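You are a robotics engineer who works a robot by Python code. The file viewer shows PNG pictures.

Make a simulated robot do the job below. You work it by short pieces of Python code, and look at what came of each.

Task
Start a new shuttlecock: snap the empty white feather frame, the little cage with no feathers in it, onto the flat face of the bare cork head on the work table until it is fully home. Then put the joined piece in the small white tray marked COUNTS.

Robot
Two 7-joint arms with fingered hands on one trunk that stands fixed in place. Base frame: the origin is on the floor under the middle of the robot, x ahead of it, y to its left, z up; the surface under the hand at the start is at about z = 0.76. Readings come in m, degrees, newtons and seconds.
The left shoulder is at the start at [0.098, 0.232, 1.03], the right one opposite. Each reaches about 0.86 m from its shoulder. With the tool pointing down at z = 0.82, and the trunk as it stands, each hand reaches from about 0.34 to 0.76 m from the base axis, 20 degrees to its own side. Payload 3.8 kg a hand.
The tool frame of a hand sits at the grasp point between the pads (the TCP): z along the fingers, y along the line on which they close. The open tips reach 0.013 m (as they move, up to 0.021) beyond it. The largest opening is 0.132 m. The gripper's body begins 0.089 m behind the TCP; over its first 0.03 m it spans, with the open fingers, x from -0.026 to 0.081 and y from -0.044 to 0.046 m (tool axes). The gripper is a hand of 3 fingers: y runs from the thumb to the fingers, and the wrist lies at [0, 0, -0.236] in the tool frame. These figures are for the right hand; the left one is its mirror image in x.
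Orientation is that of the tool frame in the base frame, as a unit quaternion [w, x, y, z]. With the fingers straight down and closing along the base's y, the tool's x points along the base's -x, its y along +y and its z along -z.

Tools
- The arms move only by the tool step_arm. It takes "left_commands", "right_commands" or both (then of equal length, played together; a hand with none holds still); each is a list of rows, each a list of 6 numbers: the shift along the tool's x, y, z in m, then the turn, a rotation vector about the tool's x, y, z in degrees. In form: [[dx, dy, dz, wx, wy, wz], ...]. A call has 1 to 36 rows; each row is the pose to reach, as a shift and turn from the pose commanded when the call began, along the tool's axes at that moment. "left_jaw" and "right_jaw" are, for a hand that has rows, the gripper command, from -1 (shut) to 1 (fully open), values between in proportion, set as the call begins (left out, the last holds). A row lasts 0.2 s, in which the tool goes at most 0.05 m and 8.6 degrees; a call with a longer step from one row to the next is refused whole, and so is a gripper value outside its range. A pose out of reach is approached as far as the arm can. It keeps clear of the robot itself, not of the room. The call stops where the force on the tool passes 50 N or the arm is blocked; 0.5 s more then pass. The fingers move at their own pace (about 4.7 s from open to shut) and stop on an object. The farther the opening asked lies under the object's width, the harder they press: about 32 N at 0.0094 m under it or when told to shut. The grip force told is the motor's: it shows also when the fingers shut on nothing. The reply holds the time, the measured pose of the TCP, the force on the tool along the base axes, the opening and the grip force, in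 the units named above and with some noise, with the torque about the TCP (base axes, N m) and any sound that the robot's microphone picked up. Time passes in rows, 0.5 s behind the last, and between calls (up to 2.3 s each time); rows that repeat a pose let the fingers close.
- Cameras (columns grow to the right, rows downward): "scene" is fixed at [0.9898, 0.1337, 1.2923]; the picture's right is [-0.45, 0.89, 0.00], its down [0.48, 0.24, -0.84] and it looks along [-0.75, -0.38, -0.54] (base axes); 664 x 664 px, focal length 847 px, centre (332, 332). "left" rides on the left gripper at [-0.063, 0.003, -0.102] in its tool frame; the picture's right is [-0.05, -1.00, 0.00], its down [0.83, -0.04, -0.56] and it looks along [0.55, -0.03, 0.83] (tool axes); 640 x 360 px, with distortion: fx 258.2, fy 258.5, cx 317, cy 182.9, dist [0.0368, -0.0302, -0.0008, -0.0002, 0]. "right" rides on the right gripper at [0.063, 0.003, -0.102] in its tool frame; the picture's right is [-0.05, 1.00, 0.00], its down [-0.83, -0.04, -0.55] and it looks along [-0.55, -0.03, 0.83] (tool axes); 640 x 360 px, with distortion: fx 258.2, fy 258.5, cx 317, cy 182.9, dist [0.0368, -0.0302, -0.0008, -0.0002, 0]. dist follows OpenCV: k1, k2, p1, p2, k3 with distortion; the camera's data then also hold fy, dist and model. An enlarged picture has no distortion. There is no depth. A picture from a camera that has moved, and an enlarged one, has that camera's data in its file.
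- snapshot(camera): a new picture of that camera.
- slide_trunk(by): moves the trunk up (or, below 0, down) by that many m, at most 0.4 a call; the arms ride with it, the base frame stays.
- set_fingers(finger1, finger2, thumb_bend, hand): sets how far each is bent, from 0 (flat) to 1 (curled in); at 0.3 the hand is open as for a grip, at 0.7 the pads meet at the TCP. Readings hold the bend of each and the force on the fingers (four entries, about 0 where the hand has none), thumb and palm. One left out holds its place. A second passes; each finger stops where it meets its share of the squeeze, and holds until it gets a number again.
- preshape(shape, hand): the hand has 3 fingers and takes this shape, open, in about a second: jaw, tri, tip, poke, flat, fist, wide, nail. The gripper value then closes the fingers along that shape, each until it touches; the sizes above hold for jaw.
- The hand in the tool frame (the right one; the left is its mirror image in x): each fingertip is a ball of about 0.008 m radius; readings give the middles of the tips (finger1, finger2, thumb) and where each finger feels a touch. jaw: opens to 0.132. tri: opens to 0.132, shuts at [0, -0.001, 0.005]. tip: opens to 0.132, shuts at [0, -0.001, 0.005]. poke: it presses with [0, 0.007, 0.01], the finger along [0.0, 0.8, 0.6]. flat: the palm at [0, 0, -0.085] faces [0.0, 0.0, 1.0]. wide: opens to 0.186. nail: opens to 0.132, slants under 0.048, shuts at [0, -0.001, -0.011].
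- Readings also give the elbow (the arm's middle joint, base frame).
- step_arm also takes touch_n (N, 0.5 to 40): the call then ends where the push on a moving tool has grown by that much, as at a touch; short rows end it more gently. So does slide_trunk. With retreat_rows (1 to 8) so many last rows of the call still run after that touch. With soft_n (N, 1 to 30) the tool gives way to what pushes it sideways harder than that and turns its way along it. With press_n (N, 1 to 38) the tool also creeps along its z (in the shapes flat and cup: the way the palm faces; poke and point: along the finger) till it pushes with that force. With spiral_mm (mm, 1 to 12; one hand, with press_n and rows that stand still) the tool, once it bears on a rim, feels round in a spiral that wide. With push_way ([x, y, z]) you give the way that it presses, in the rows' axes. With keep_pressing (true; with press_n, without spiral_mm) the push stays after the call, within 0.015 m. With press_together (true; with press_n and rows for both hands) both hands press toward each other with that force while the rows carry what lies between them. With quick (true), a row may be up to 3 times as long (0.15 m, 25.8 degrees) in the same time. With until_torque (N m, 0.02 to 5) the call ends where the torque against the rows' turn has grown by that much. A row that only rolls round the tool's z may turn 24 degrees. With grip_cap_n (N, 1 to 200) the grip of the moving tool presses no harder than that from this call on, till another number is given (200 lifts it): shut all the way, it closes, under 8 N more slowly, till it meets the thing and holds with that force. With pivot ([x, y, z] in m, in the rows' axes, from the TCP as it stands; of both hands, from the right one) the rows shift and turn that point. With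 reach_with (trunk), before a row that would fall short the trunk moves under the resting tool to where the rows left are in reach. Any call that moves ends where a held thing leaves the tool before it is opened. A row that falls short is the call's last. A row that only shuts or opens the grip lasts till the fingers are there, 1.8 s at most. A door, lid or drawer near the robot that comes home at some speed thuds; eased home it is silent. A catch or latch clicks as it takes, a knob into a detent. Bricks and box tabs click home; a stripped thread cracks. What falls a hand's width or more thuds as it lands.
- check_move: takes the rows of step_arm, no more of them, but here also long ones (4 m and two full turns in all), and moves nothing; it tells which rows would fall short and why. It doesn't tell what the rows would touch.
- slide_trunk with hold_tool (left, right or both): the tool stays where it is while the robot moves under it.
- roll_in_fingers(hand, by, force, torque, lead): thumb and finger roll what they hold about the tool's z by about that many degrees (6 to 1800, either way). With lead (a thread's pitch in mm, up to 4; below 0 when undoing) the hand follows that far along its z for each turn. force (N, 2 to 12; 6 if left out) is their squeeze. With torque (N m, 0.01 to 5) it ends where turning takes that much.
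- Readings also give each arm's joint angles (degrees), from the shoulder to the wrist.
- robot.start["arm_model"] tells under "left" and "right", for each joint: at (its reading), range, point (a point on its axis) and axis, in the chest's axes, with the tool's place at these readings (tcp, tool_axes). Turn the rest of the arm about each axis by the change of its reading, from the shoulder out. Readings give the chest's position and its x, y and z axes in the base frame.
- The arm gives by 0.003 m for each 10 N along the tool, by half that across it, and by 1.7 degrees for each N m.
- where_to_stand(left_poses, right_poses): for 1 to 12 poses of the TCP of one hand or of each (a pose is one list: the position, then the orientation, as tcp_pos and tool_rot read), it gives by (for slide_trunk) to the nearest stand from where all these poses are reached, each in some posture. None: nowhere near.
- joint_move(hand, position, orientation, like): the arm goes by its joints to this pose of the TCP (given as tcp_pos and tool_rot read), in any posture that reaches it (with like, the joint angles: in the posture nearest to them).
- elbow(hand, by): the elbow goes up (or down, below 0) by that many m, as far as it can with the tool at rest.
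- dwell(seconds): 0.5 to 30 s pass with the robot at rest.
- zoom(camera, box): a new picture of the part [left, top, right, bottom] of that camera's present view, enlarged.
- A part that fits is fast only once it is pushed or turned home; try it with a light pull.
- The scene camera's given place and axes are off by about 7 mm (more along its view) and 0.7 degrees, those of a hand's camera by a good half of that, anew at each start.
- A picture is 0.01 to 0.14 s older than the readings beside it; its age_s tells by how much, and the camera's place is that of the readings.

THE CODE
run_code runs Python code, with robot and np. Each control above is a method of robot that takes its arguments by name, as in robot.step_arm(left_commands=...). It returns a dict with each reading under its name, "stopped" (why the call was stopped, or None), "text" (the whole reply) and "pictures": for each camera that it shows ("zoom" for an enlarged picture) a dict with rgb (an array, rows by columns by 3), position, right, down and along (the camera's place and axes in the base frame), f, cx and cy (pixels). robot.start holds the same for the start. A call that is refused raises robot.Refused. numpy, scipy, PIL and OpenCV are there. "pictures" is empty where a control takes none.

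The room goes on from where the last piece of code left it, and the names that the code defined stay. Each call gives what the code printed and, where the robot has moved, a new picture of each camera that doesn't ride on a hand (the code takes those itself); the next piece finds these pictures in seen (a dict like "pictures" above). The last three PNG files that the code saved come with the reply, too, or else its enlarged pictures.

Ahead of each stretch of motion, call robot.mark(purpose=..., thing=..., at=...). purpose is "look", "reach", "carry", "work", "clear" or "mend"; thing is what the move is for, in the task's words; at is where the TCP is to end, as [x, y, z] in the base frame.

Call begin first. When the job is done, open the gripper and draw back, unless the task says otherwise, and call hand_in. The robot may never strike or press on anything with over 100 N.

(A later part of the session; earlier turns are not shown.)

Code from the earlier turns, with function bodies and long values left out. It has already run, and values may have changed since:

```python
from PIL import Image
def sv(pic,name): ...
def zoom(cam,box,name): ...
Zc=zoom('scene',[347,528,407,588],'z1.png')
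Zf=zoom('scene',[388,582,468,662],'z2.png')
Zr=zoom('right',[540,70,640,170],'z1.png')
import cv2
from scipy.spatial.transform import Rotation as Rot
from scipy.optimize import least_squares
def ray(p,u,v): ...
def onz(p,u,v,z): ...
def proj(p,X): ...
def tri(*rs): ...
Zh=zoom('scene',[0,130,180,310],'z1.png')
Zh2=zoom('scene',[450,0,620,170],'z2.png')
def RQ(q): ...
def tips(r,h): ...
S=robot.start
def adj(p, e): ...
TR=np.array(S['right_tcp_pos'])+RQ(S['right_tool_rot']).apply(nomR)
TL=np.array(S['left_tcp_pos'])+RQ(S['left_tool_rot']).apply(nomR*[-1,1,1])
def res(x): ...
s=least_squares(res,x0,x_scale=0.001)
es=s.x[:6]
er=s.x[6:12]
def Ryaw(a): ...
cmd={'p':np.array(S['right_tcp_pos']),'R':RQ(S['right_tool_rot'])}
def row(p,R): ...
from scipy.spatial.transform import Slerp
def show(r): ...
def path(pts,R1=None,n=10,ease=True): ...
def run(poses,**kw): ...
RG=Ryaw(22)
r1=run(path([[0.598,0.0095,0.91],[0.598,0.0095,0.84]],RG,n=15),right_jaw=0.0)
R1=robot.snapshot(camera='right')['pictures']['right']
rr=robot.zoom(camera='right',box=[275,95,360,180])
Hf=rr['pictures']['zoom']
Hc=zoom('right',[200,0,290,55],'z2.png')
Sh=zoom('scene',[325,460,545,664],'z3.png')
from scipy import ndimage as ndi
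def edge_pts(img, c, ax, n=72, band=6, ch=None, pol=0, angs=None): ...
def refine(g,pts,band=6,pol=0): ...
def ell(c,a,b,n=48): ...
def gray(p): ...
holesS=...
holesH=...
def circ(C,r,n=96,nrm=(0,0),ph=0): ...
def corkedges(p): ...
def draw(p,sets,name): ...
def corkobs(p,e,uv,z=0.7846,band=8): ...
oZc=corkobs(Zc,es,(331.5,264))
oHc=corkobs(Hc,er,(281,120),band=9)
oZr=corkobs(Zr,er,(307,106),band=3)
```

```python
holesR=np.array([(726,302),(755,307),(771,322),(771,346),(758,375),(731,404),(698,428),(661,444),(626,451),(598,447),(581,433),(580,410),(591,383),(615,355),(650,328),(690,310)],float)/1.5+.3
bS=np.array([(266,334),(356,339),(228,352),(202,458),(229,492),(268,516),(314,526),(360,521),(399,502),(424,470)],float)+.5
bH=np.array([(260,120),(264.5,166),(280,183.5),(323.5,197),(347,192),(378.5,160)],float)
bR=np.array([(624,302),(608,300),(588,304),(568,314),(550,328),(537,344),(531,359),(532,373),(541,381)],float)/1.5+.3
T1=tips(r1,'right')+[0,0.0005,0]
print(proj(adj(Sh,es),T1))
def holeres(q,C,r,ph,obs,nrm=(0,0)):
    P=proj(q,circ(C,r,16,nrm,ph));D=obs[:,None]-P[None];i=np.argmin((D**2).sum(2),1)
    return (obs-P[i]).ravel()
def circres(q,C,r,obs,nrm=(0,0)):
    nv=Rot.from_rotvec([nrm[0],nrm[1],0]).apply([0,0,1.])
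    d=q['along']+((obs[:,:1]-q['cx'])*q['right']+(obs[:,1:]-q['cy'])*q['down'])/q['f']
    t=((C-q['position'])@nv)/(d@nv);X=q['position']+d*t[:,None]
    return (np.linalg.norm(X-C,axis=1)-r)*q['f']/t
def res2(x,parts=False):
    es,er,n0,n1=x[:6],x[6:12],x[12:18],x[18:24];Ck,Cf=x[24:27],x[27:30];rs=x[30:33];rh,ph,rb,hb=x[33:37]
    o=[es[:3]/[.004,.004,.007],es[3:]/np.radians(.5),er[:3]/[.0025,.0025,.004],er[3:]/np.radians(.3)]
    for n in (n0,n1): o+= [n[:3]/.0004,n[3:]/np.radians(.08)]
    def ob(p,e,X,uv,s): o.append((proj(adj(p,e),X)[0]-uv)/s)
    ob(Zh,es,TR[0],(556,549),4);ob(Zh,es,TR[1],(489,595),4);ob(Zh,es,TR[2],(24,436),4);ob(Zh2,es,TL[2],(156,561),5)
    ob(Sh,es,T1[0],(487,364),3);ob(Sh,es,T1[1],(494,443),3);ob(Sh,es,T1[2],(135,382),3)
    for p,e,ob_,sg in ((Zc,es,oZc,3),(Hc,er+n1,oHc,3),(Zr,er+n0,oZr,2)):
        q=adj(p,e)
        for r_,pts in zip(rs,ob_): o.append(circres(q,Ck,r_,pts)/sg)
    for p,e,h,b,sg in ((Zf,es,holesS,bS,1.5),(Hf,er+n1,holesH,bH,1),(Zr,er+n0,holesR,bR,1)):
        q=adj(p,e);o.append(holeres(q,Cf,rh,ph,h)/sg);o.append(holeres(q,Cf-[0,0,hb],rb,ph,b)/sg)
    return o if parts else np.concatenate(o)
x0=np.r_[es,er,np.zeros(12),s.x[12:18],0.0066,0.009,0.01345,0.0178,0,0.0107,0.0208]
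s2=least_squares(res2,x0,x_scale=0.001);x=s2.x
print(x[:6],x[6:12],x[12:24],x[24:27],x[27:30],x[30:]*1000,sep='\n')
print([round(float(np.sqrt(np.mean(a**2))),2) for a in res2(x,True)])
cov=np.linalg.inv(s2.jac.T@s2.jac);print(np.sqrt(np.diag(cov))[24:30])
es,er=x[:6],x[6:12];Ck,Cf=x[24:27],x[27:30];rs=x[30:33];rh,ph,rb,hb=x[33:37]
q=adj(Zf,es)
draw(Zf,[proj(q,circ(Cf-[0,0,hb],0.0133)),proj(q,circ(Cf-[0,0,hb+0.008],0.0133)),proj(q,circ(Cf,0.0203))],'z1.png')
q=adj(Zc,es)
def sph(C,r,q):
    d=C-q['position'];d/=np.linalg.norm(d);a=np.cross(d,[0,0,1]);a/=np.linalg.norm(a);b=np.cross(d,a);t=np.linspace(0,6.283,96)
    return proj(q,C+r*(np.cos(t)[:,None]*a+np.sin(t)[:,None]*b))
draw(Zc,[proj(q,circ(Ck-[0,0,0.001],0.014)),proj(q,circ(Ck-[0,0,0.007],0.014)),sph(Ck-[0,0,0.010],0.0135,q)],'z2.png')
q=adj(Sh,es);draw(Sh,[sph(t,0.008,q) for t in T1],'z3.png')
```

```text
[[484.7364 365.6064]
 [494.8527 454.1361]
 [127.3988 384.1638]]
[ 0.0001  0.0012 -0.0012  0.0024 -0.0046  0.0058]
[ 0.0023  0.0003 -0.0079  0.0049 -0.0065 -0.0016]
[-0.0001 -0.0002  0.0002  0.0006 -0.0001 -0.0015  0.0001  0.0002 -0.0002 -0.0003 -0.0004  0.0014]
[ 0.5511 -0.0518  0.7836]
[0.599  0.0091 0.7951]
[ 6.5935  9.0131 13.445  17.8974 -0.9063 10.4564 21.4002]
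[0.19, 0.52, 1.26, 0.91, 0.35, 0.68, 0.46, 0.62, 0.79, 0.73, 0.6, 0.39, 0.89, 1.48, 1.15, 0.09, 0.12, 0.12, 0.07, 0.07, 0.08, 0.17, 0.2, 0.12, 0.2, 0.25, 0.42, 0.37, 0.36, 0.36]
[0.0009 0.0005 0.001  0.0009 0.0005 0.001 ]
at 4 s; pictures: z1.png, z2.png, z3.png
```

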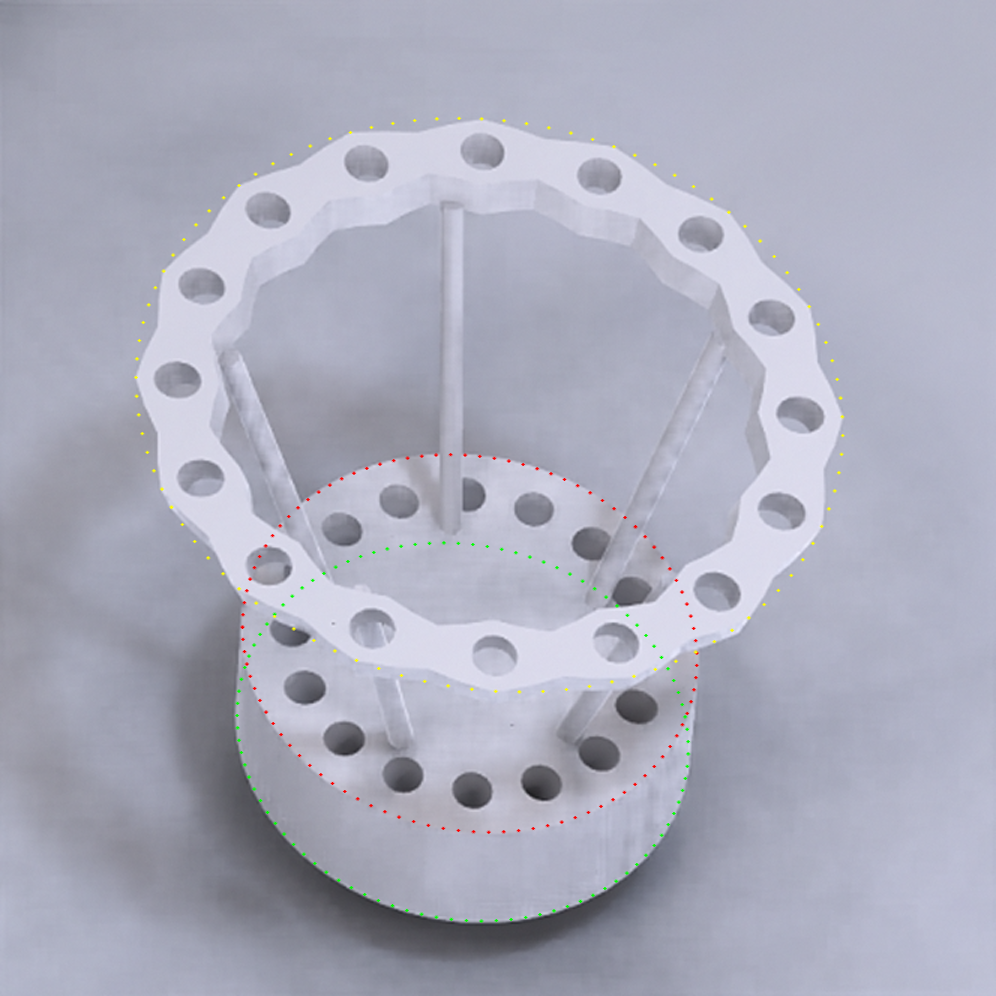

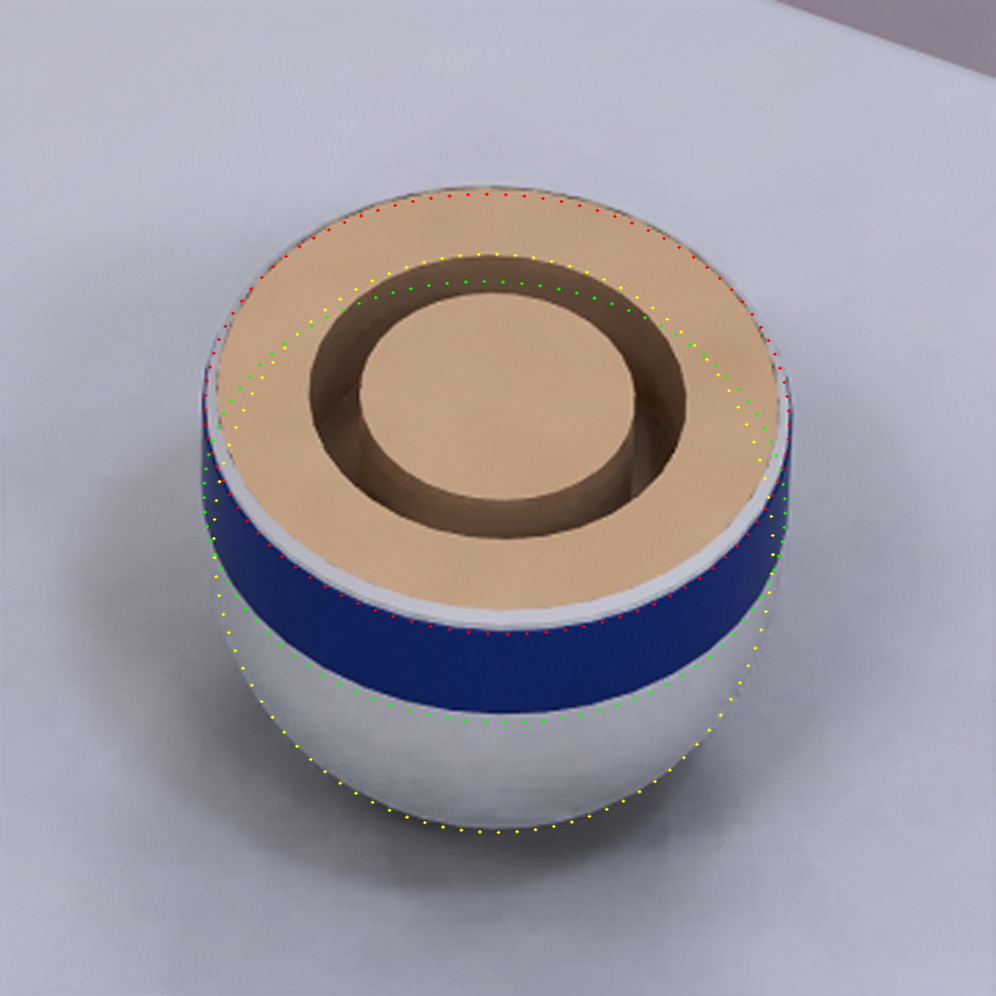

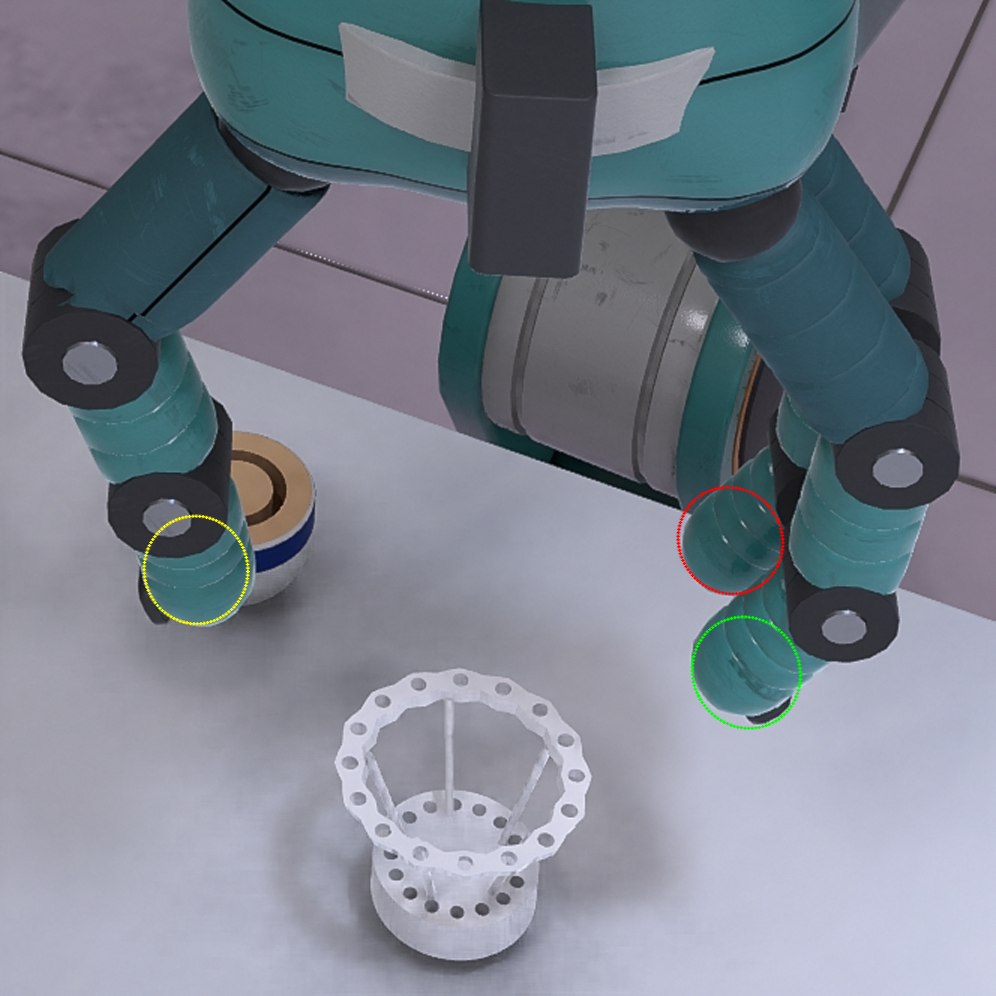

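```python
def intool(p,e,uv,r,h,xp):
    o,d=ray(adj(p,e),*uv);R=RQ(r[h+'_tool_rot']);o=R.inv().apply(o-np.array(r[h+'_tcp_pos']));d=R.inv().apply(d)
    return (o+d*(xp-o[0])/d[0])*1000
print('half thumb',[intool(Sh,es,uv,r1,'right',xp) for uv,xp in (((60,242),-.011),((111,345),-.0095),((135,382),0))])
print('half f2',[intool(Sh,es,uv,r1,'right',xp) for uv,xp in (((490,130),-.012),((598,312),-.0225),((562,417),-.021),((494,445),-.012))])
print('open f2',[intool(Zh,es,uv,S,'right',xp) for uv,xp in (((262,148),-.012),((371,374),-.0225),((439,520),-.021),((489,595),-.012))])
print('open thumb L',[intool(Zh2,es,uv,S,'left',xp) for uv,xp in (((265,293),-.011),((170,465),-.0095),((156,561),0))])
# triangulate with hand cam: joints lie on lines parallel to tool x; the hand cam sees the +x faces
for name,us,uh,xc in (('th pip',(60,242),(129,234),(0,0)),('th dip',(111,345),(203.5,180.5),(0,0)),('f pip',(598,312),(505,190.5),(-.012,.012)),('f dip',(562,417),(444,144),(-.012,.012))):
    for w in (.008,.010,.012): print(name,w,intool(Sh,es,us,r1,'right',xc[0]-w),intool(R1,er,uh,r1,'right',xc[1]+w))
```

```text
half thumb [array([-11.    , -57.3978, -50.0034]), array([ -9.5   , -45.9181, -17.4438]), array([  0.    , -40.5163,   4.6318])]
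half f2 [array([-12.    ,  31.2251, -89.7922]), array([-22.5   ,  56.6443, -50.0326]), array([-21.    ,  53.0132, -15.8266]), array([-12.    ,  40.9478,   4.7324])]
open f2 [array([-12.    ,  30.1623, -90.1958]), array([-22.5   ,  59.6415, -49.5356]), array([-21.    ,  70.4253, -17.1647]), array([-12.    ,  72.934 ,   4.9732])]
open thumb L [array([-11.    , -57.2067, -48.0489]), array([ -9.5   , -70.846 , -16.7195]), array([  0.    , -74.4161,   4.0242])]
th pip 0.008 [ -8.     -57.5902 -46.9744] [  8.     -60.8974 -44.8766]
th pip 0.01 [-10.     -57.462  -48.9937] [ 10.     -58.6391 -47.0179]
th pip 0.012 [-12.     -57.3337 -51.0131] [ 12.     -56.3808 -49.1592]
th dip 0.008 [ -8.     -45.971  -15.8132] [  8.     -47.6784 -12.8377]
th dip 0.01 [-10.     -45.9004 -17.9873] [ 10.     -45.8668 -16.0615]
th dip 0.012 [-12.     -45.8299 -20.1614] [ 12.     -44.0551 -19.2852]
f pip 0.008 [-20.      57.2135 -47.4338] [ 20.      58.4877 -45.1137]
f pip 0.01 [-22.      56.7582 -49.5128] [ 22.      56.2611 -47.7894]
f pip 0.012 [-24.      56.3028 -51.5918] [ 24.      54.0345 -50.4651]
f dip 0.008 [-20.      53.2307 -14.7034] [ 20.      53.8311 -12.4552]
f dip 0.01 [-22.      52.7957 -16.9499] [ 22.      51.8018 -16.5148]
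f dip 0.012 [-24.      52.3607 -19.1964] [ 24.      49.7726 -20.5744]
at 4 s; pictures: none, as the robot has not moved
```

```python
yT=RG.apply([0,1,0]);xT=RG.apply([1,0,0])
G=np.array([Cf[0],Cf[1],0.776])-0.0015*yT-0.0003*xT
print(G)
robot.mark(purpose='reach',thing='empty white feather frame',at=G.tolist())
r2=run(path([G+[0,0.001,0.03],G+[0,0.001,0]],n=7),right_jaw=-0.17)
show(r2)
Hf2=zoom('right',[240,120,400,240],'z1.png')
Sf2=zoom('scene',[362,544,492,664],'z2.png')
print({k:v for k,v in Hf2.items() if k!='rgb'})
```

```text
[0.5998 0.0078 0.776 ]
t 5.4 stopped None
  tcp_pos [0.5994, 0.0087, 0.7756]
  tool_rot [-0.001, -0.191, 0.982, -0.002]
  force [-0.6, 0.2, -0.1]
  wrist_torque [0.01, -0.02, 0.02]
  opening 0.0541
  gripper_force 0.1
  finger forces [0.0, 0.1, 0.0, 0.1, 0.0, 0.0]
  fingertips [[0.0119, 0.0354, 0.0049], [-0.0119, 0.0356, 0.0055], [0.0007, -0.0365, 0.0034]]
  joint angles [118.8, 30.6, -76.0, 64.3, -90.0, 89.1, 127.6]
{'position': array([ 0.5403, -0.0106,  0.878 ]), 'right': array([-0.3267,  0.9451, -0.0038]), 'down': array([0.7869, 0.2742, 0.5529]), 'along': array([ 0.5236,  0.1776, -0.8332]), 'f': 773.7, 'cx': 310.9, 'cy': 187.7, 'age_s': 0.03}
at 5 s; pictures: scene, z1.png, z2.png
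```

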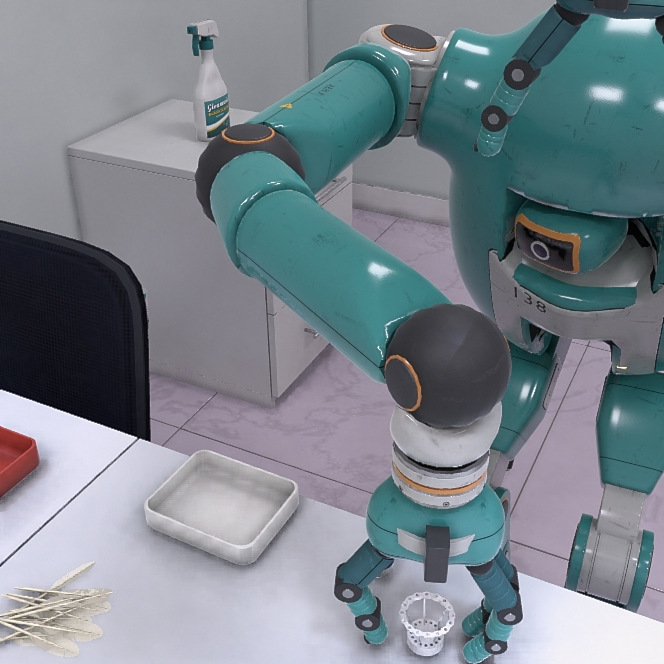

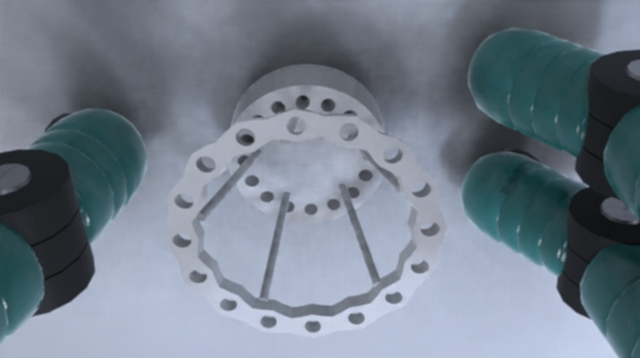

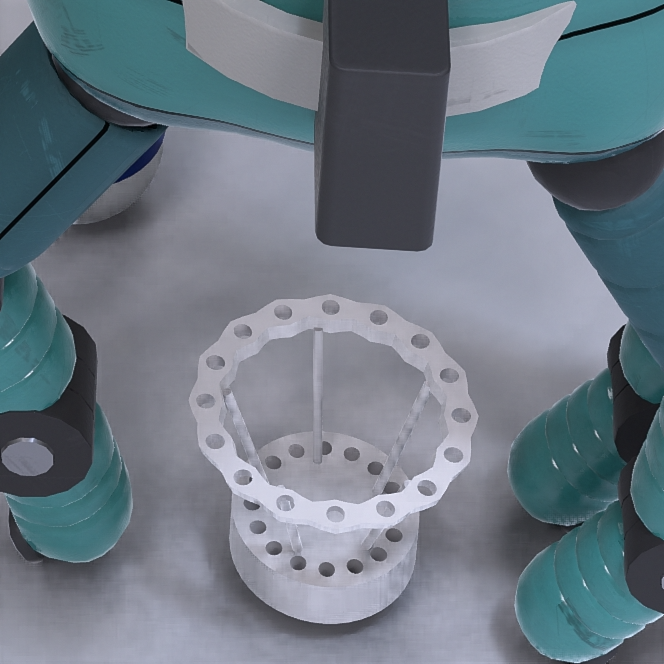

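```python
def ballobs(p,e,C,lo,hi,band=14):
    q=adj(p,e);c=proj(q,C)[0];rad=0.008*q['f']/((C-q['position'])@q['along'])
    P=ell(c,rad,rad,72);im=p['rgb'].astype(float);g=(im[...,1]-im[...,0])/(im[...,1]+10)*255
    pts,st=refine(g,P,band,-1);a=np.arange(72)*5
    m=(((a-lo)%360)<=((hi-lo)%360))&(st>5)
    return pts[m]
def ballres(q,C,r,obs):
    d=q['along']+((obs[:,:1]-q['cx'])*q['right']+(obs[:,1:]-q['cy'])*q['down'])/q['f'];d/=np.linalg.norm(d,axis=1)[:,None]
    return np.linalg.norm(np.cross(C-q['position'],d),axis=1)-r
T2=tips(r2,'right')
bo=[(ballobs(Sf2,es,T2[0],90,210),ballobs(Hf2,er,T2[0],130,270)),(ballobs(Sf2,es,T2[1],110,220),ballobs(Hf2,er,T2[1],140,260)),(ballobs(Sf2,es,T2[2],0,110),ballobs(Hf2,er,T2[2],260,20))]
draw(Sf2,[b[0] for b in bo]+[proj(adj(Sf2,es),circ(Cf,rh,16,ph=ph))],'z1.png');draw(Hf2,[b[1] for b in bo]+[proj(adj(Hf2,er),circ(Cf,rh,16,ph=ph)),proj(adj(Hf2,er),circ(Cf-[0,0,hb],rb,16,ph=ph))],'z2.png')
h2=np.array([(296,125),(348,132),(393,155),(421,190),(430,230),(420,267),(394,297),(356,318),(313,326),(269,321),(229,305),(198,276),(182,241),(184,201),(206,164),(246,137)],float)+.3
b2=np.array([(278,107),(302.5,102),(328,105),(252,180.5),(267,196.5),(311,209),(334,204.5),(366,175)],float)+.3
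f=lambda n:np.r_[holeres(adj(Hf2,er+n),Cf,rh,ph,h2),holeres(adj(Hf2,er+n),Cf-[0,0,hb],rb,ph,b2),n[:3]/.001,n[3:]/.002]
n2=least_squares(f,np.zeros(6),x_scale=.001);print(n2.x,np.std(n2.fun))
for i in range(3):
    f=lambda y:np.r_[ballres(adj(Sf2,es),y[:3],y[3],bo[i][0]),ballres(adj(Hf2,er+n2.x),y[:3],y[3],bo[i][1])]*1000
    y=least_squares(f,np.r_[T2[i],.008],x_scale=.001,loss='soft_l1',f_scale=.1)
    print(y.x,(y.x[:3]-T2[i])*1000,'rel. base top, tool axes',RG.inv().apply(y.x[:3]-(Cf-[0,0,hb]))*1000)
```

```text
[-0.001  -0.0009 -0.0002 -0.0001 -0.0005  0.0012] 0.3936340633209531
[0.5752 0.0366 0.7705 0.0075] [ 0.1029 -0.4604 -0.0929] rel. base top, tool axes [11.7327 34.4212  3.1713]
[0.5967 0.045  0.7703 0.0073] [-0.4251 -1.1571  0.3592] rel. base top, tool axes [-11.315   34.1764   3.3848]
[ 0.6125 -0.0247  0.7711  0.0081] [ 0.04    0.7336 -1.2478] rel. base top, tool axes [  0.1226 -36.3399   2.602 ]
at 5 s; pictures: z1.png, z2.png
```

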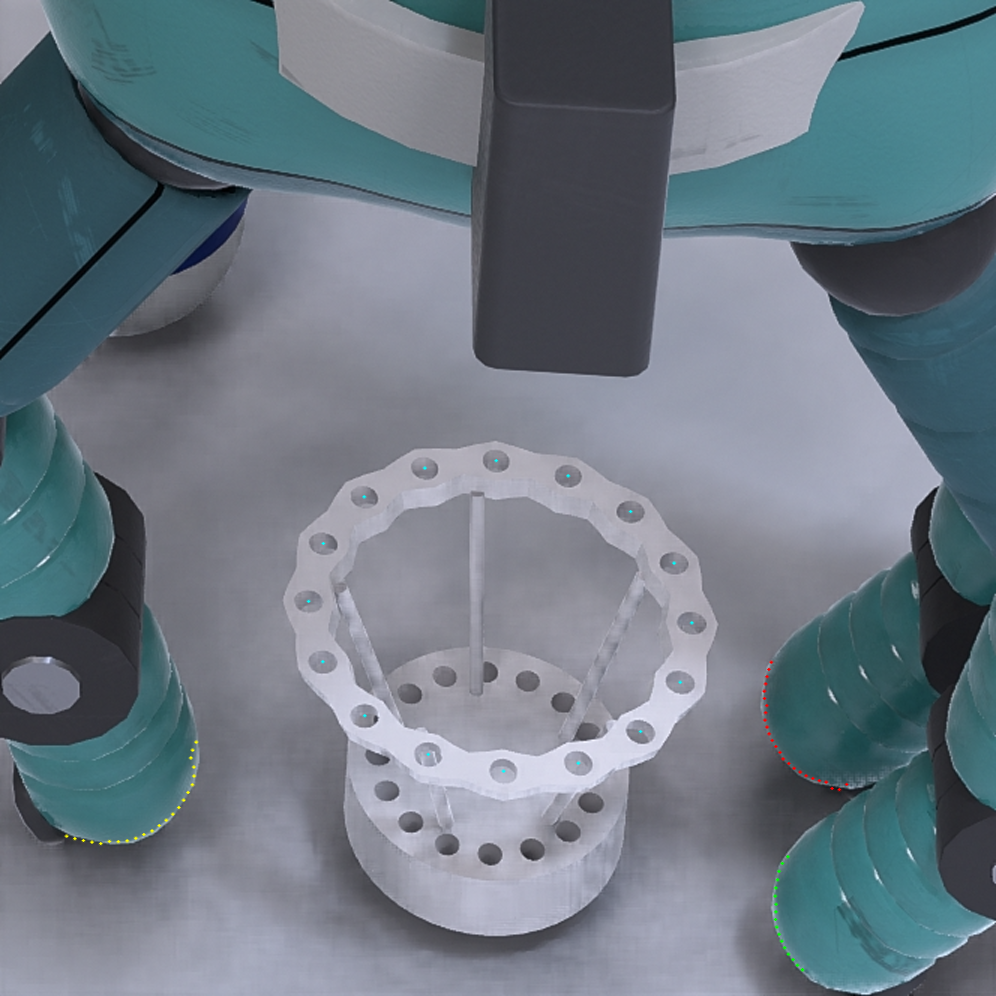

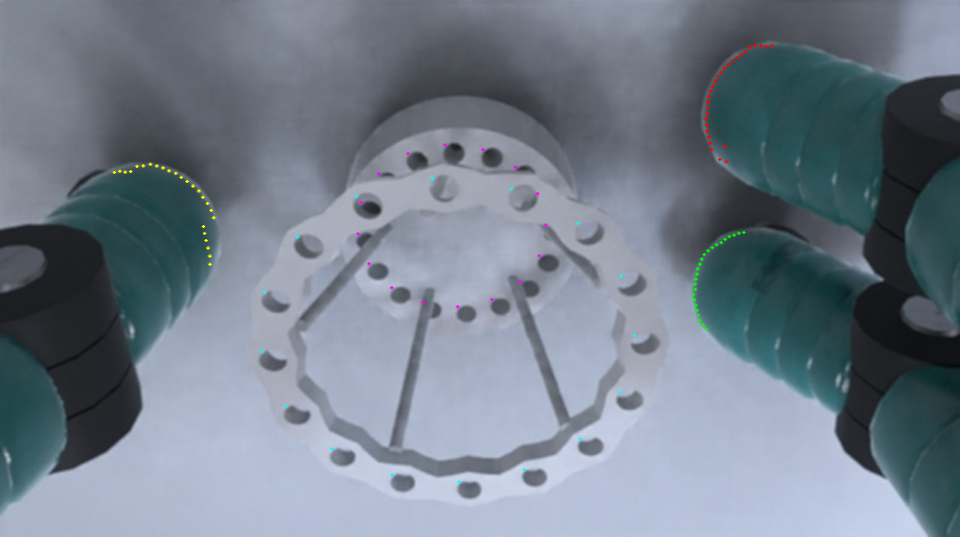

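```python
P=cmd['p']-0.001*yT-[0,0,0.0002]
robot.mark(purpose='reach',thing='empty white feather frame',at=P.tolist())
r3=run([(P,RG)]*6,right_jaw=-1,grip_cap_n=20)
print('\n'.join(l for l in r3['text'].split('\n') if not l.startswith('left')))
Hf3=zoom('right',[240,120,400,240],'z1.png')
Sf3=zoom('scene',[362,544,492,664],'z2.png')
```

```text
time_s: 7.1
right_tcp_pos: [0.6006, 0.0091, 0.7753]
right_tool_rot: [-0.001, -0.191, 0.982, -0.002]
right_force: [0.3, 0.2, -0.6]
right_mean force: [-0.14, 0.31, 0.25]
right_wrist_torque: [-0.01, 0.04, 0.01]
right_opening: 0.0192
right_gripper_force: 20.1
right_shape: jaw
right_bend: [0.64, 0.64, 0.64]
right_finger forces: [2.9, 3.0, 0.0, 0.0, 5.6, 0.0]
right_fingertips: [[0.0123, 0.0186, 0.0048], [-0.0116, 0.0175, 0.0042], [0.0, -0.0186, 0.0043]]
right_touch: [[0.0069, 0.0137, 0.0055], [-0.0082, 0.0121, 0.0049], [0.0003, -0.0107, 0.0039]]
right_joint angles: [118.8, 30.7, -76.0, 64.3, -90.0, 89.1, 127.4]
right_elbow: [0.4234, -0.234, 1.0144]
right joints allow a turn about the tool's z of: [40.0, -300.0]
trunk travel left (down, up): [-0.315, 0.167]
chest position: [0.0529, 0.0006, 1.0147]
chest axes: [[0.8515, 0.0, -0.5243], [0.0, 1.0, 0.0], [0.5243, 0.0, 0.8515]]
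at 7 s; pictures: scene, z1.png, z2.png
```

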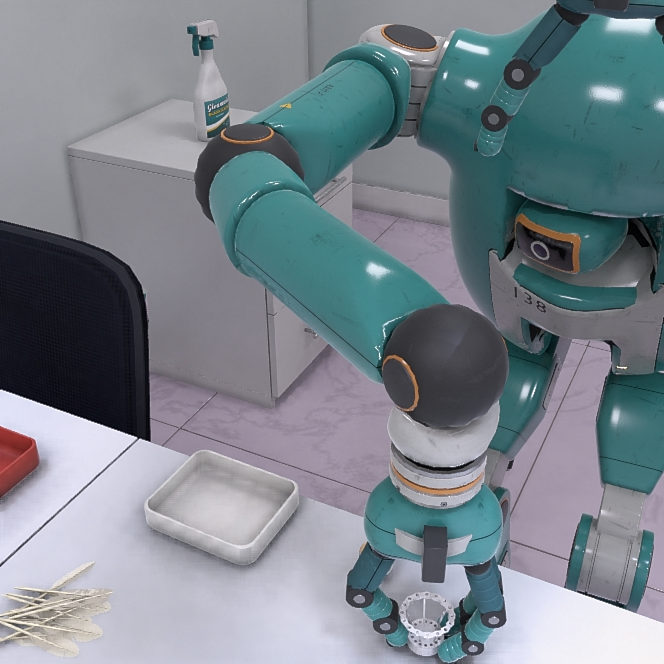

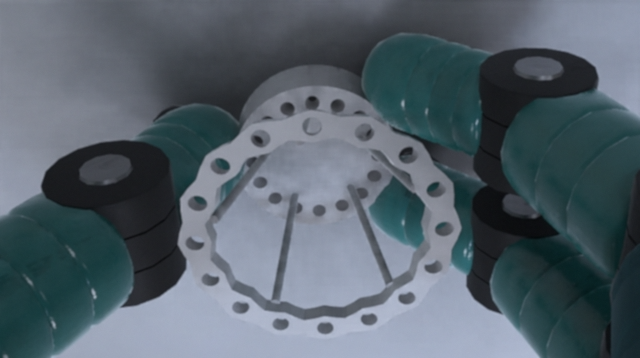

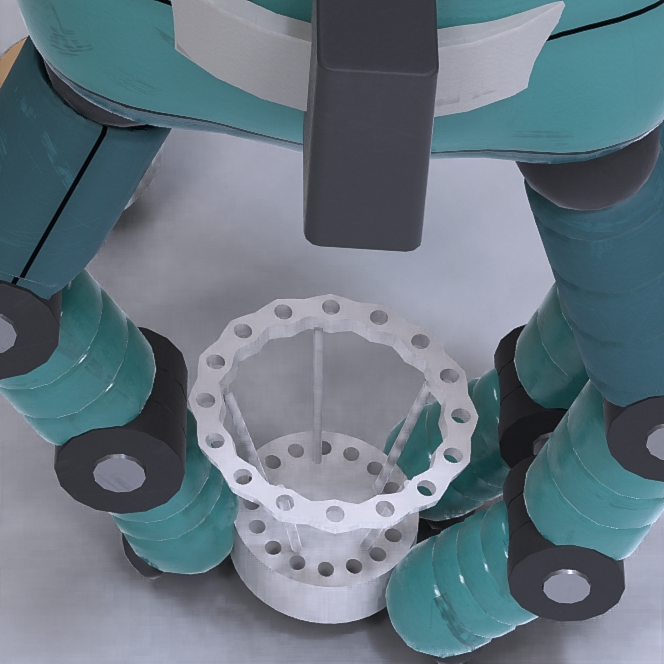

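```python
P0=cmd['p'].copy()
H=P0+np.r_[(Ck-Cf)[:2],0.028]
robot.mark(purpose='carry',thing='empty white feather frame',at=H.tolist())
r4=run(path([P0+[0,0,0.05],H+[0,0,0.025],H],n=10),right_jaw=-1,grip_cap_n=40)
print('\n'.join(l for l in r4['text'].split('\n') if not l.startswith('left')))
Hf4=zoom('right',[250,115,390,240],'z1.png')
Sf4=zoom('scene',[322,482,432,592],'z2.png')
```

```text
time_s: 9.5
right_tcp_pos: [0.5519, -0.0535, 0.8018]
right_tool_rot: [-0.001, -0.191, 0.982, -0.002]
right_force: [0.5, 0.2, -0.3]
right_wrist_torque: [-0.01, -0.03, -0.03]
right_opening: 0.02
right_gripper_force: 31.9
right_shape: jaw
right_bend: [0.65, 0.65, 0.65]
right_finger forces: [18.1, 18.3, 0.0, 0.1, 30.1, 0.0]
right_fingertips: [[0.0128, 0.0178, 0.0046], [-0.0127, 0.0172, 0.0054], [-0.0006, -0.0161, 0.0026]]
right_touch: [[0.0079, 0.0137, 0.0057], [-0.0085, 0.0144, 0.0049], [-0.0006, -0.0095, 0.003]]
right_joint angles: [117.1, 46.1, -73.6, 87.9, -88.0, 91.2, 135.8]
right_elbow: [0.4137, -0.3182, 1.0324]
right joints allow a turn about the tool's z of: [30.0, -300.0]
trunk travel left (down, up): [-0.315, 0.167]
chest position: [0.0529, 0.0006, 1.0147]
chest axes: [[0.8515, 0.0, -0.5243], [0.0, 1.0, 0.0], [0.5243, 0.0, 0.8515]]
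at 10 s; pictures: scene, z1.png, z2.png
```

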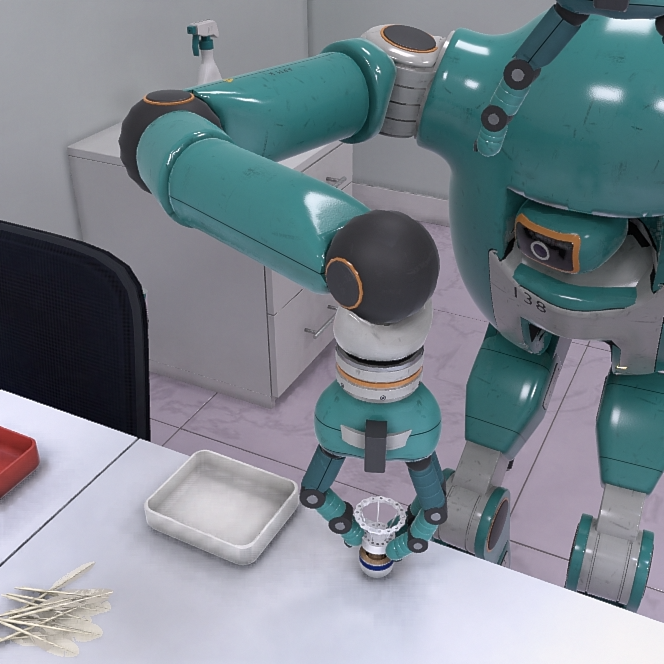

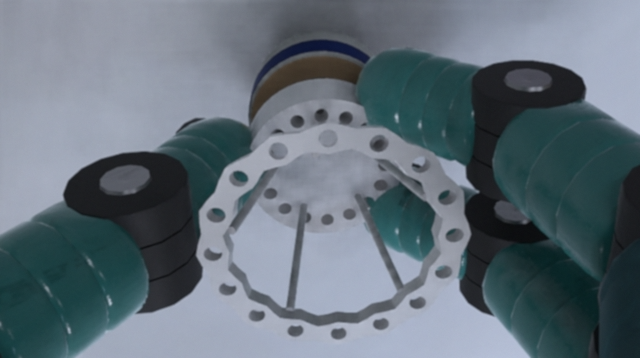

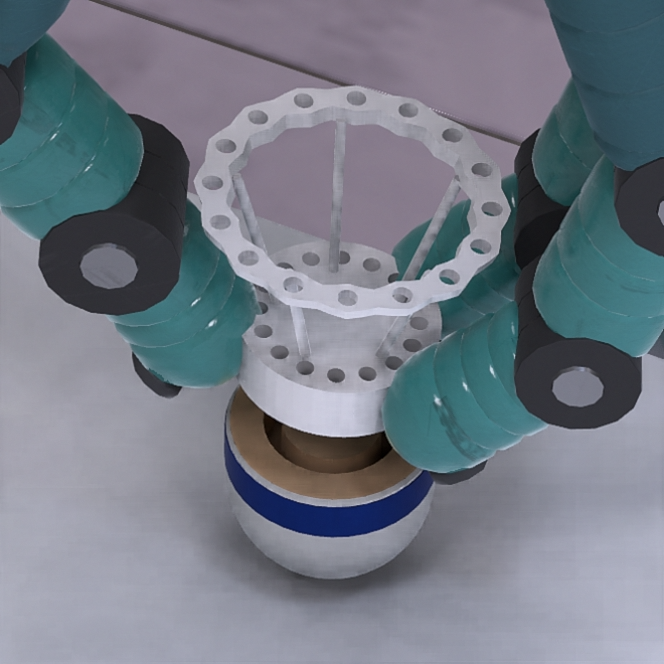

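```python
Hf4b=zoom('right',[280,120,375,240],'z1.png')
Hc4=zoom('right',[280,120,360,180],'z2.png')
hS4=np.array([(356,98),(408,110),(452,135),(482,170),(492,208),(481,246),(450,277),(402,295),(347,297),(293,285),(248,258),(220,222),(212,182),(226,146),(258,117),(304,100)],float)+.5
bS4=np.array([(311,259),(372,265),(419,323),(412,345),(368,374),(336,375),(305,368),(279,352),(263,331)],float)+.5
hH4=np.array([(328,138),(379,143.5),(421,164),(447,197),(455,235),(444,272),(418,302),(381,324),(338,333),(295,330),(257,315),(228,289),(213,254),(216,215),(239,178),(278,151)],float)+.3
bH4=np.array([(297,121),(321,116),(346,118),(285,208),(327,219),(349,214)],float)+.3
def refholes(p,q,C,r,ph,nrm,obs,hr=0.00125):
    # subpixel centres by fitting the hole outline
    g=gray(p);P3=circ(C,r,16,nrm,ph);P=proj(q,P3);out=[]
    for o in obs:
        i=np.argmin(((P-o)**2).sum(1));E=proj(q,circ(P3[i],hr,24,nrm))-P[i];c=o.copy()
        for it in range(2):
            pts,st=refine(g,E+c,2.5,1);nv=E/np.linalg.norm(E,axis=1)[:,None];d=((pts-(E+c))*nv).sum(1);m=st>1.5
            if m.sum()<17: c=o.copy();break
            c=c+np.linalg.lstsq(np.c_[nv,np.ones(24)][m],d[m],rcond=None)[0][:2]
        out.append(c)
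    return np.array(out)
def axis(n): return Rot.from_rotvec([n[0],n[1],0]).apply([0,0,1.])
def frameres(q,y,h,b): return np.r_[holeres(q,y[:3],rh,y[5],h,y[3:5]),holeres(q,y[:3]-hb*axis(y[3:5]),rb,y[5],b,y[3:5])]
def rep(y,name=''):
    a=axis(y[3:5]);print(name,'top',y[:3],'tilt rotvec',np.degrees(y[3:5]),'ph',round(np.degrees(y[5]),2),'spigot end - cork',(y[:3]-0.0345*a-Ck)*1000,'base bottom - cork',(y[:3]-(hb+.008)*a-Ck)*1000)
y0=np.r_[Ck[0]-.001,Ck[1]+.002,0.823,0,0,0]
yS=least_squares(lambda y:frameres(adj(Sf4,es),y,hS4,bS4),y0,x_scale=.001);rep(yS.x,'scene');print(np.std(yS.fun))
yH=least_squares(lambda y:frameres(adj(Hf4,er),y,hH4,bH4),yS.x,x_scale=.001);rep(yH.x,'hand');print(np.std(yH.fun))
# cork band geometry from first scene zoom
def blue(p): im=p['rgb'].astype(float);return im[...,0]
q=adj(Zc,es)
def arc(p,q,C,r,g,pol,a0,a1,band=8,thr=4,n=96):
    pts,st=refine(g,proj(q,circ(C,r,n)),band,pol);a=np.arange(n)*360/n
    return pts[(((a-a0)%360)<=((a1-a0)%360))&(st>thr)]
up=arc(Zc,q,Ck-[0,0,.001],.014,blue(Zc),-1,-50,95);lo=arc(Zc,q,Ck-[0,0,.0065],.014,blue(Zc),1,-55,100)
bands=[least_squares(lambda v:circres(q,Ck-[0,0,v[0]],v[1],o),[.003,.014],x_scale=.001).x for o in (up,lo)];print(bands)
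q=adj(Hc4,er)
draw(Hc4,[proj(q,circ(Ck-[0,0,v[0]],v[1])) for v in bands]+[proj(q,circ(Ck,rs[2]))],'z2.png')
q=adj(Sf4,es);y=yS.x
draw(Sf4,[proj(q,circ(Ck-[0,0,v[0]],v[1])) for v in bands]+[proj(q,circ(y[:3],rh,16,y[3:5],y[5])),proj(q,circ(y[:3]-hb*axis(y[3:5]),rb,16,y[3:5],y[5])),proj(q,circ(y[:3]-(hb+.008)*axis(y[3:5]),.0133,96,y[3:5]))],'z3.png')
for p in (Hf4,Hf4b,Hc4):print(p['position'],p['along'],p['f'])
```

```text
scene top [ 0.5505 -0.0501  0.8246] tilt rotvec [-2.9229 -1.3883] ph -0.31 spigot end - cork [ 0.2404 -0.0951  6.4905] base bottom - cork [ 0.1169  0.1649 11.5822]
0.31965766445365756
hand top [ 0.5502 -0.0504  0.8243] tilt rotvec [-3.1821 -1.4117] ph -0.21 spigot end - cork [-0.0511 -0.5299  6.2704] base bottom - cork [-0.1767 -0.2468 11.3609]
0.3214947136462045
[array([0.0008, 0.014 ]), array([0.0063, 0.0141])]
[ 0.4927 -0.0752  0.9053] [ 0.5241  0.1776 -0.8329] 743.3
[ 0.4927 -0.0752  0.9053] [ 0.5241  0.1776 -0.8329] 773.7
[ 0.4927 -0.0752  0.9053] [ 0.5241  0.1776 -0.8329] 1547.3
at 10 s; pictures: z1.png, z2.png, z3.png
```

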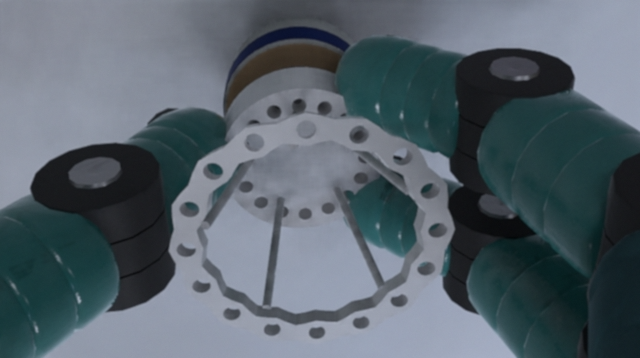

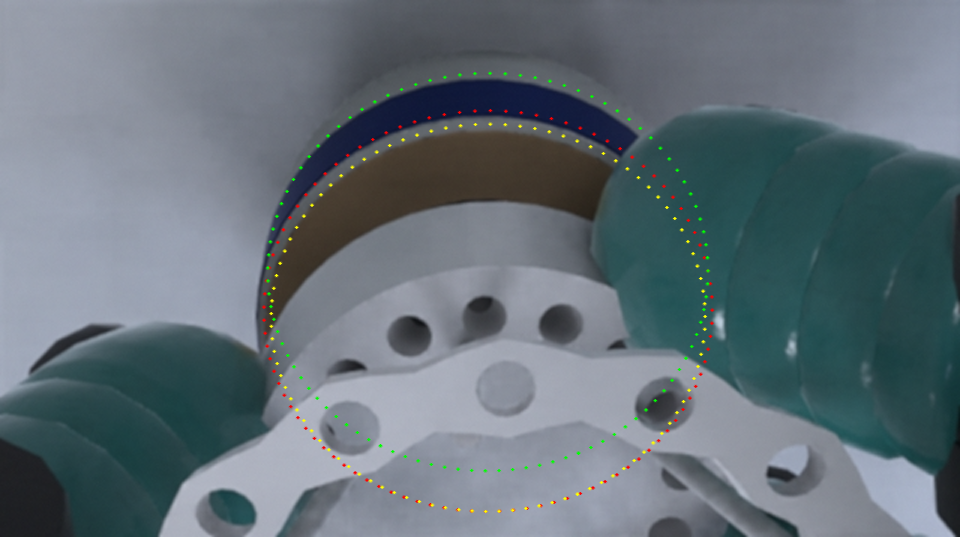

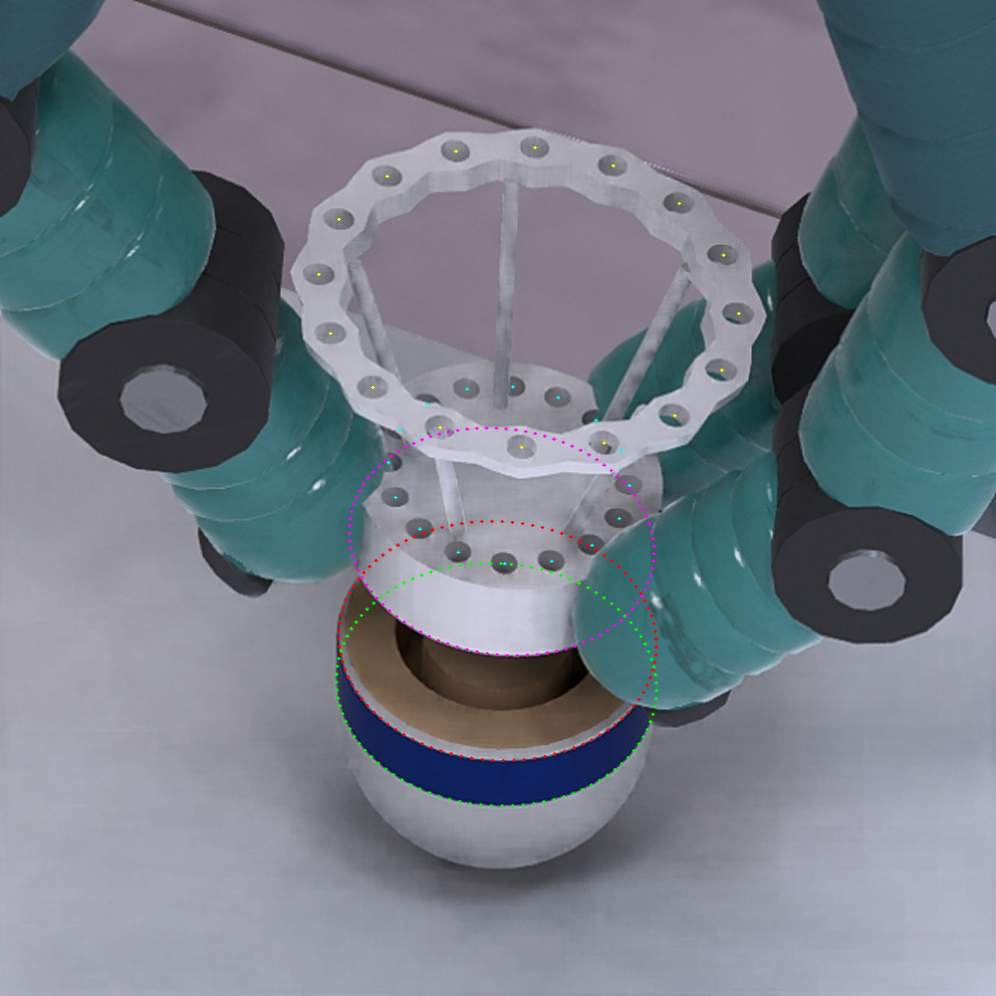

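```python
def corkhand(Hc,n0=np.zeros(6)):
    n=n0.copy()
    for band in (9,3):
        q=adj(Hc,er+n);im=Hc['rgb'].astype(float)
        u=arc(Hc,q,Ck-[0,0,bands[0][0]],bands[0][1],im[...,2]-im[...,0]-0.0*im[...,1],1,175,262,band,1.5)
        l=arc(Hc,q,Ck-[0,0,bands[1][0]],bands[1][1],im[...,0],1,170,275,band,3)
        u=arc(Hc,q,Ck-[0,0,bands[0][0]],bands[0][1],im[...,0],-1,175,255,band,3)
        f=lambda n:np.r_[circres(adj(Hc,er+n),Ck-[0,0,bands[0][0]],bands[0][1],u),circres(adj(Hc,er+n),Ck-[0,0,bands[1][0]],bands[1][1],l),n[:3]/.001,n[3:]/.002]
        n=least_squares(f,n,x_scale=.001,loss='soft_l1').x
    return u,l,n
def joint(Sf,hS,bS,Hf,hH,bH,Hc,y0):
    u,l,n=corkhand(Hc)
    def f(v):
        y,n=v[:6],v[6:]
        return np.r_[frameres(adj(Sf,es),y,hS,bS),frameres(adj(Hf,er+n),y,hH,bH),circres(adj(Hc,er+n),Ck-[0,0,bands[0][0]],bands[0][1],u)/2,circres(adj(Hc,er+n),Ck-[0,0,bands[1][0]],bands[1][1],l)/2,n[:3]/.001,n[3:]/.002]
    o=least_squares(f,np.r_[y0,n],x_scale=.001,loss='soft_l1');rep(o.x[:6],'joint');print('n',o.x[6:],'rms',np.std(o.fun),len(u),len(l))
    return o.x[:6],o.x[6:]
y4,n4=joint(Sf4,hS4,bS4,Hf4,hH4,bH4,Hc4,yS.x)
a=axis(y4[3:5]);sp=y4[:3]-0.0345*a
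dR=Rot.from_rotvec([-y4[3],-y4[4],0])
tcp_true=np.array(r4['right_tcp_pos'])+[0,0,0.001]
want=Ck+[0,0,0.002]
delta=(want+dR.apply(tcp_true-sp))-tcp_true;print('delta',delta*1000)
assert np.linalg.norm(delta[:2])<0.002 and -0.006<delta[2]<0
P=cmd['p']+delta;RP=dR*RG
robot.mark(purpose='carry',thing='empty white feather frame',at=P.tolist())
r5=run(path([P],RP,n=4));show(r5)
Hf5=zoom('right',[250,115,390,240],'z1.png');Hc5=zoom('right',[280,120,360,180],'z2.png')
Sf5=zoom('scene',[322,482,432,592],'z3.png')
```

```text
joint top [ 0.5499 -0.0504  0.824 ] tilt rotvec [-2.9949 -1.3738] ph -0.27 spigot end - cork [-0.3097 -0.3524  5.9065] base bottom - cork [-0.4319 -0.0859 10.9979]
n [ 0.     -0.0003  0.0002  0.0003  0.0013  0.0016] rms 0.30216625291187255 22 28
delta [ 0.6264 -0.3379 -4.026 ]
t 10.5 stopped None
  tcp_pos [0.5539, -0.054, 0.7995]
  tool_rot [-0.009, -0.191, 0.981, 0.025]
  force [0.6, 1.1, 0.3]
  wrist_torque [0.01, -0.03, -0.02]
  opening 0.0198
  gripper_force 31.9
  finger forces [18.0, 18.1, 0.0, 0.0, 29.9, 0.1]
  fingertips [[0.0128, 0.0178, 0.0046], [-0.0127, 0.0172, 0.0054], [-0.0006, -0.0161, 0.0026]]
  joint angles [115.7, 47.1, -72.2, 87.2, -86.4, 89.8, 133.8]
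at 11 s; pictures: scene, z1.png, z2.png, z3.png
```

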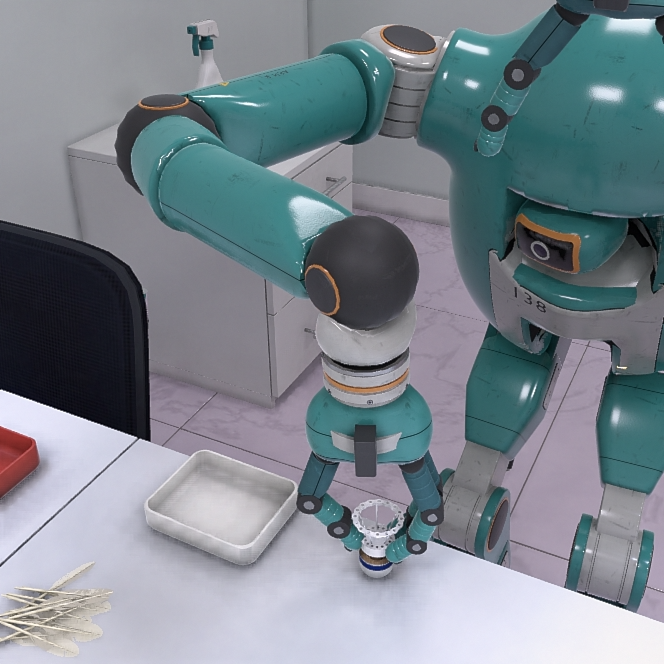

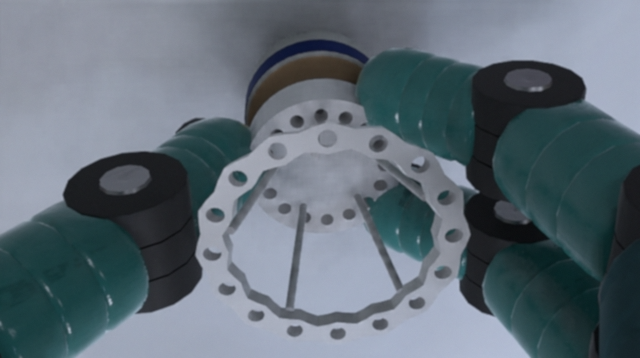

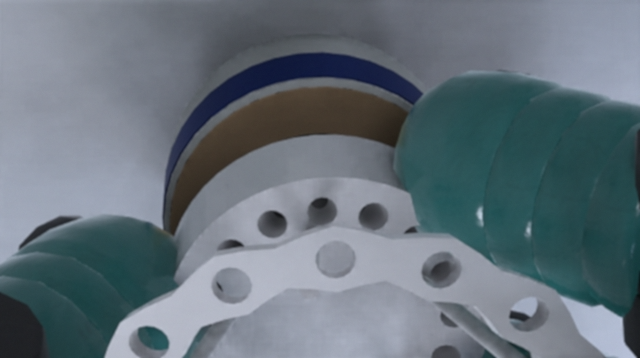

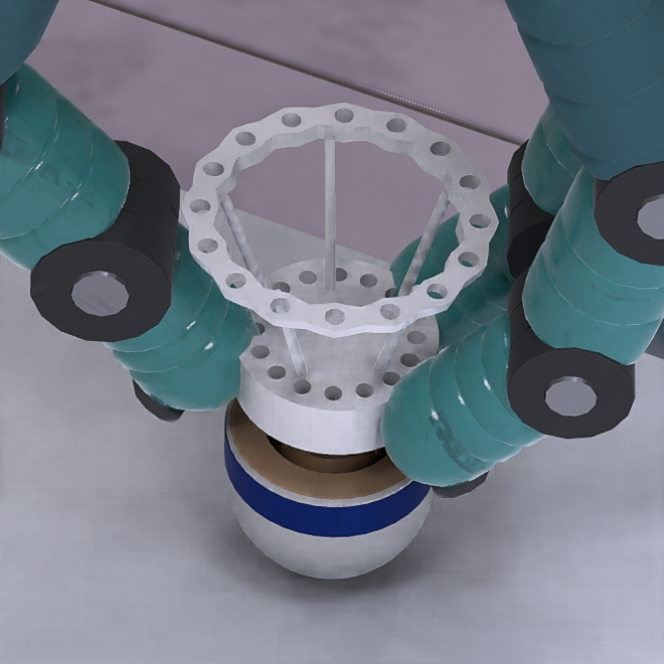

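```python
hS5=np.array([(344,115),(396,125),(440,149),(469,182),(479,221),(468,259),(437,291),(390,312),(335,316),(281,305),(236,280),(208,245),(200,205),(214,168),(246,138),(291,119)],float)+.5
bS5=np.array([(308,277),(368,281),(415,339),(409,360),(364,391),(333,393),(302,387),(275,372),(260,351)],float)+.5
y5,n5=joint(Sf5,hS5,bS5,Hf5,hH4-[.7,0],bH4-[.5,0],Hc5,np.r_[Ck[:2],0.8205,0,0,0])
```

```text
joint top [ 0.5515 -0.0513  0.8218] tilt rotvec [-0.2808 -0.0241] ph -0.26 spigot end - cork [0.4633 0.3089 3.7149] base bottom - cork [0.4612 0.3339 8.8147]
n [-0.0011 -0.0008 -0.0006 -0.     -0.0006 -0.0005] rms 0.39567536351518423 12 12
at 11 s; pictures: none, as the robot has not moved
```

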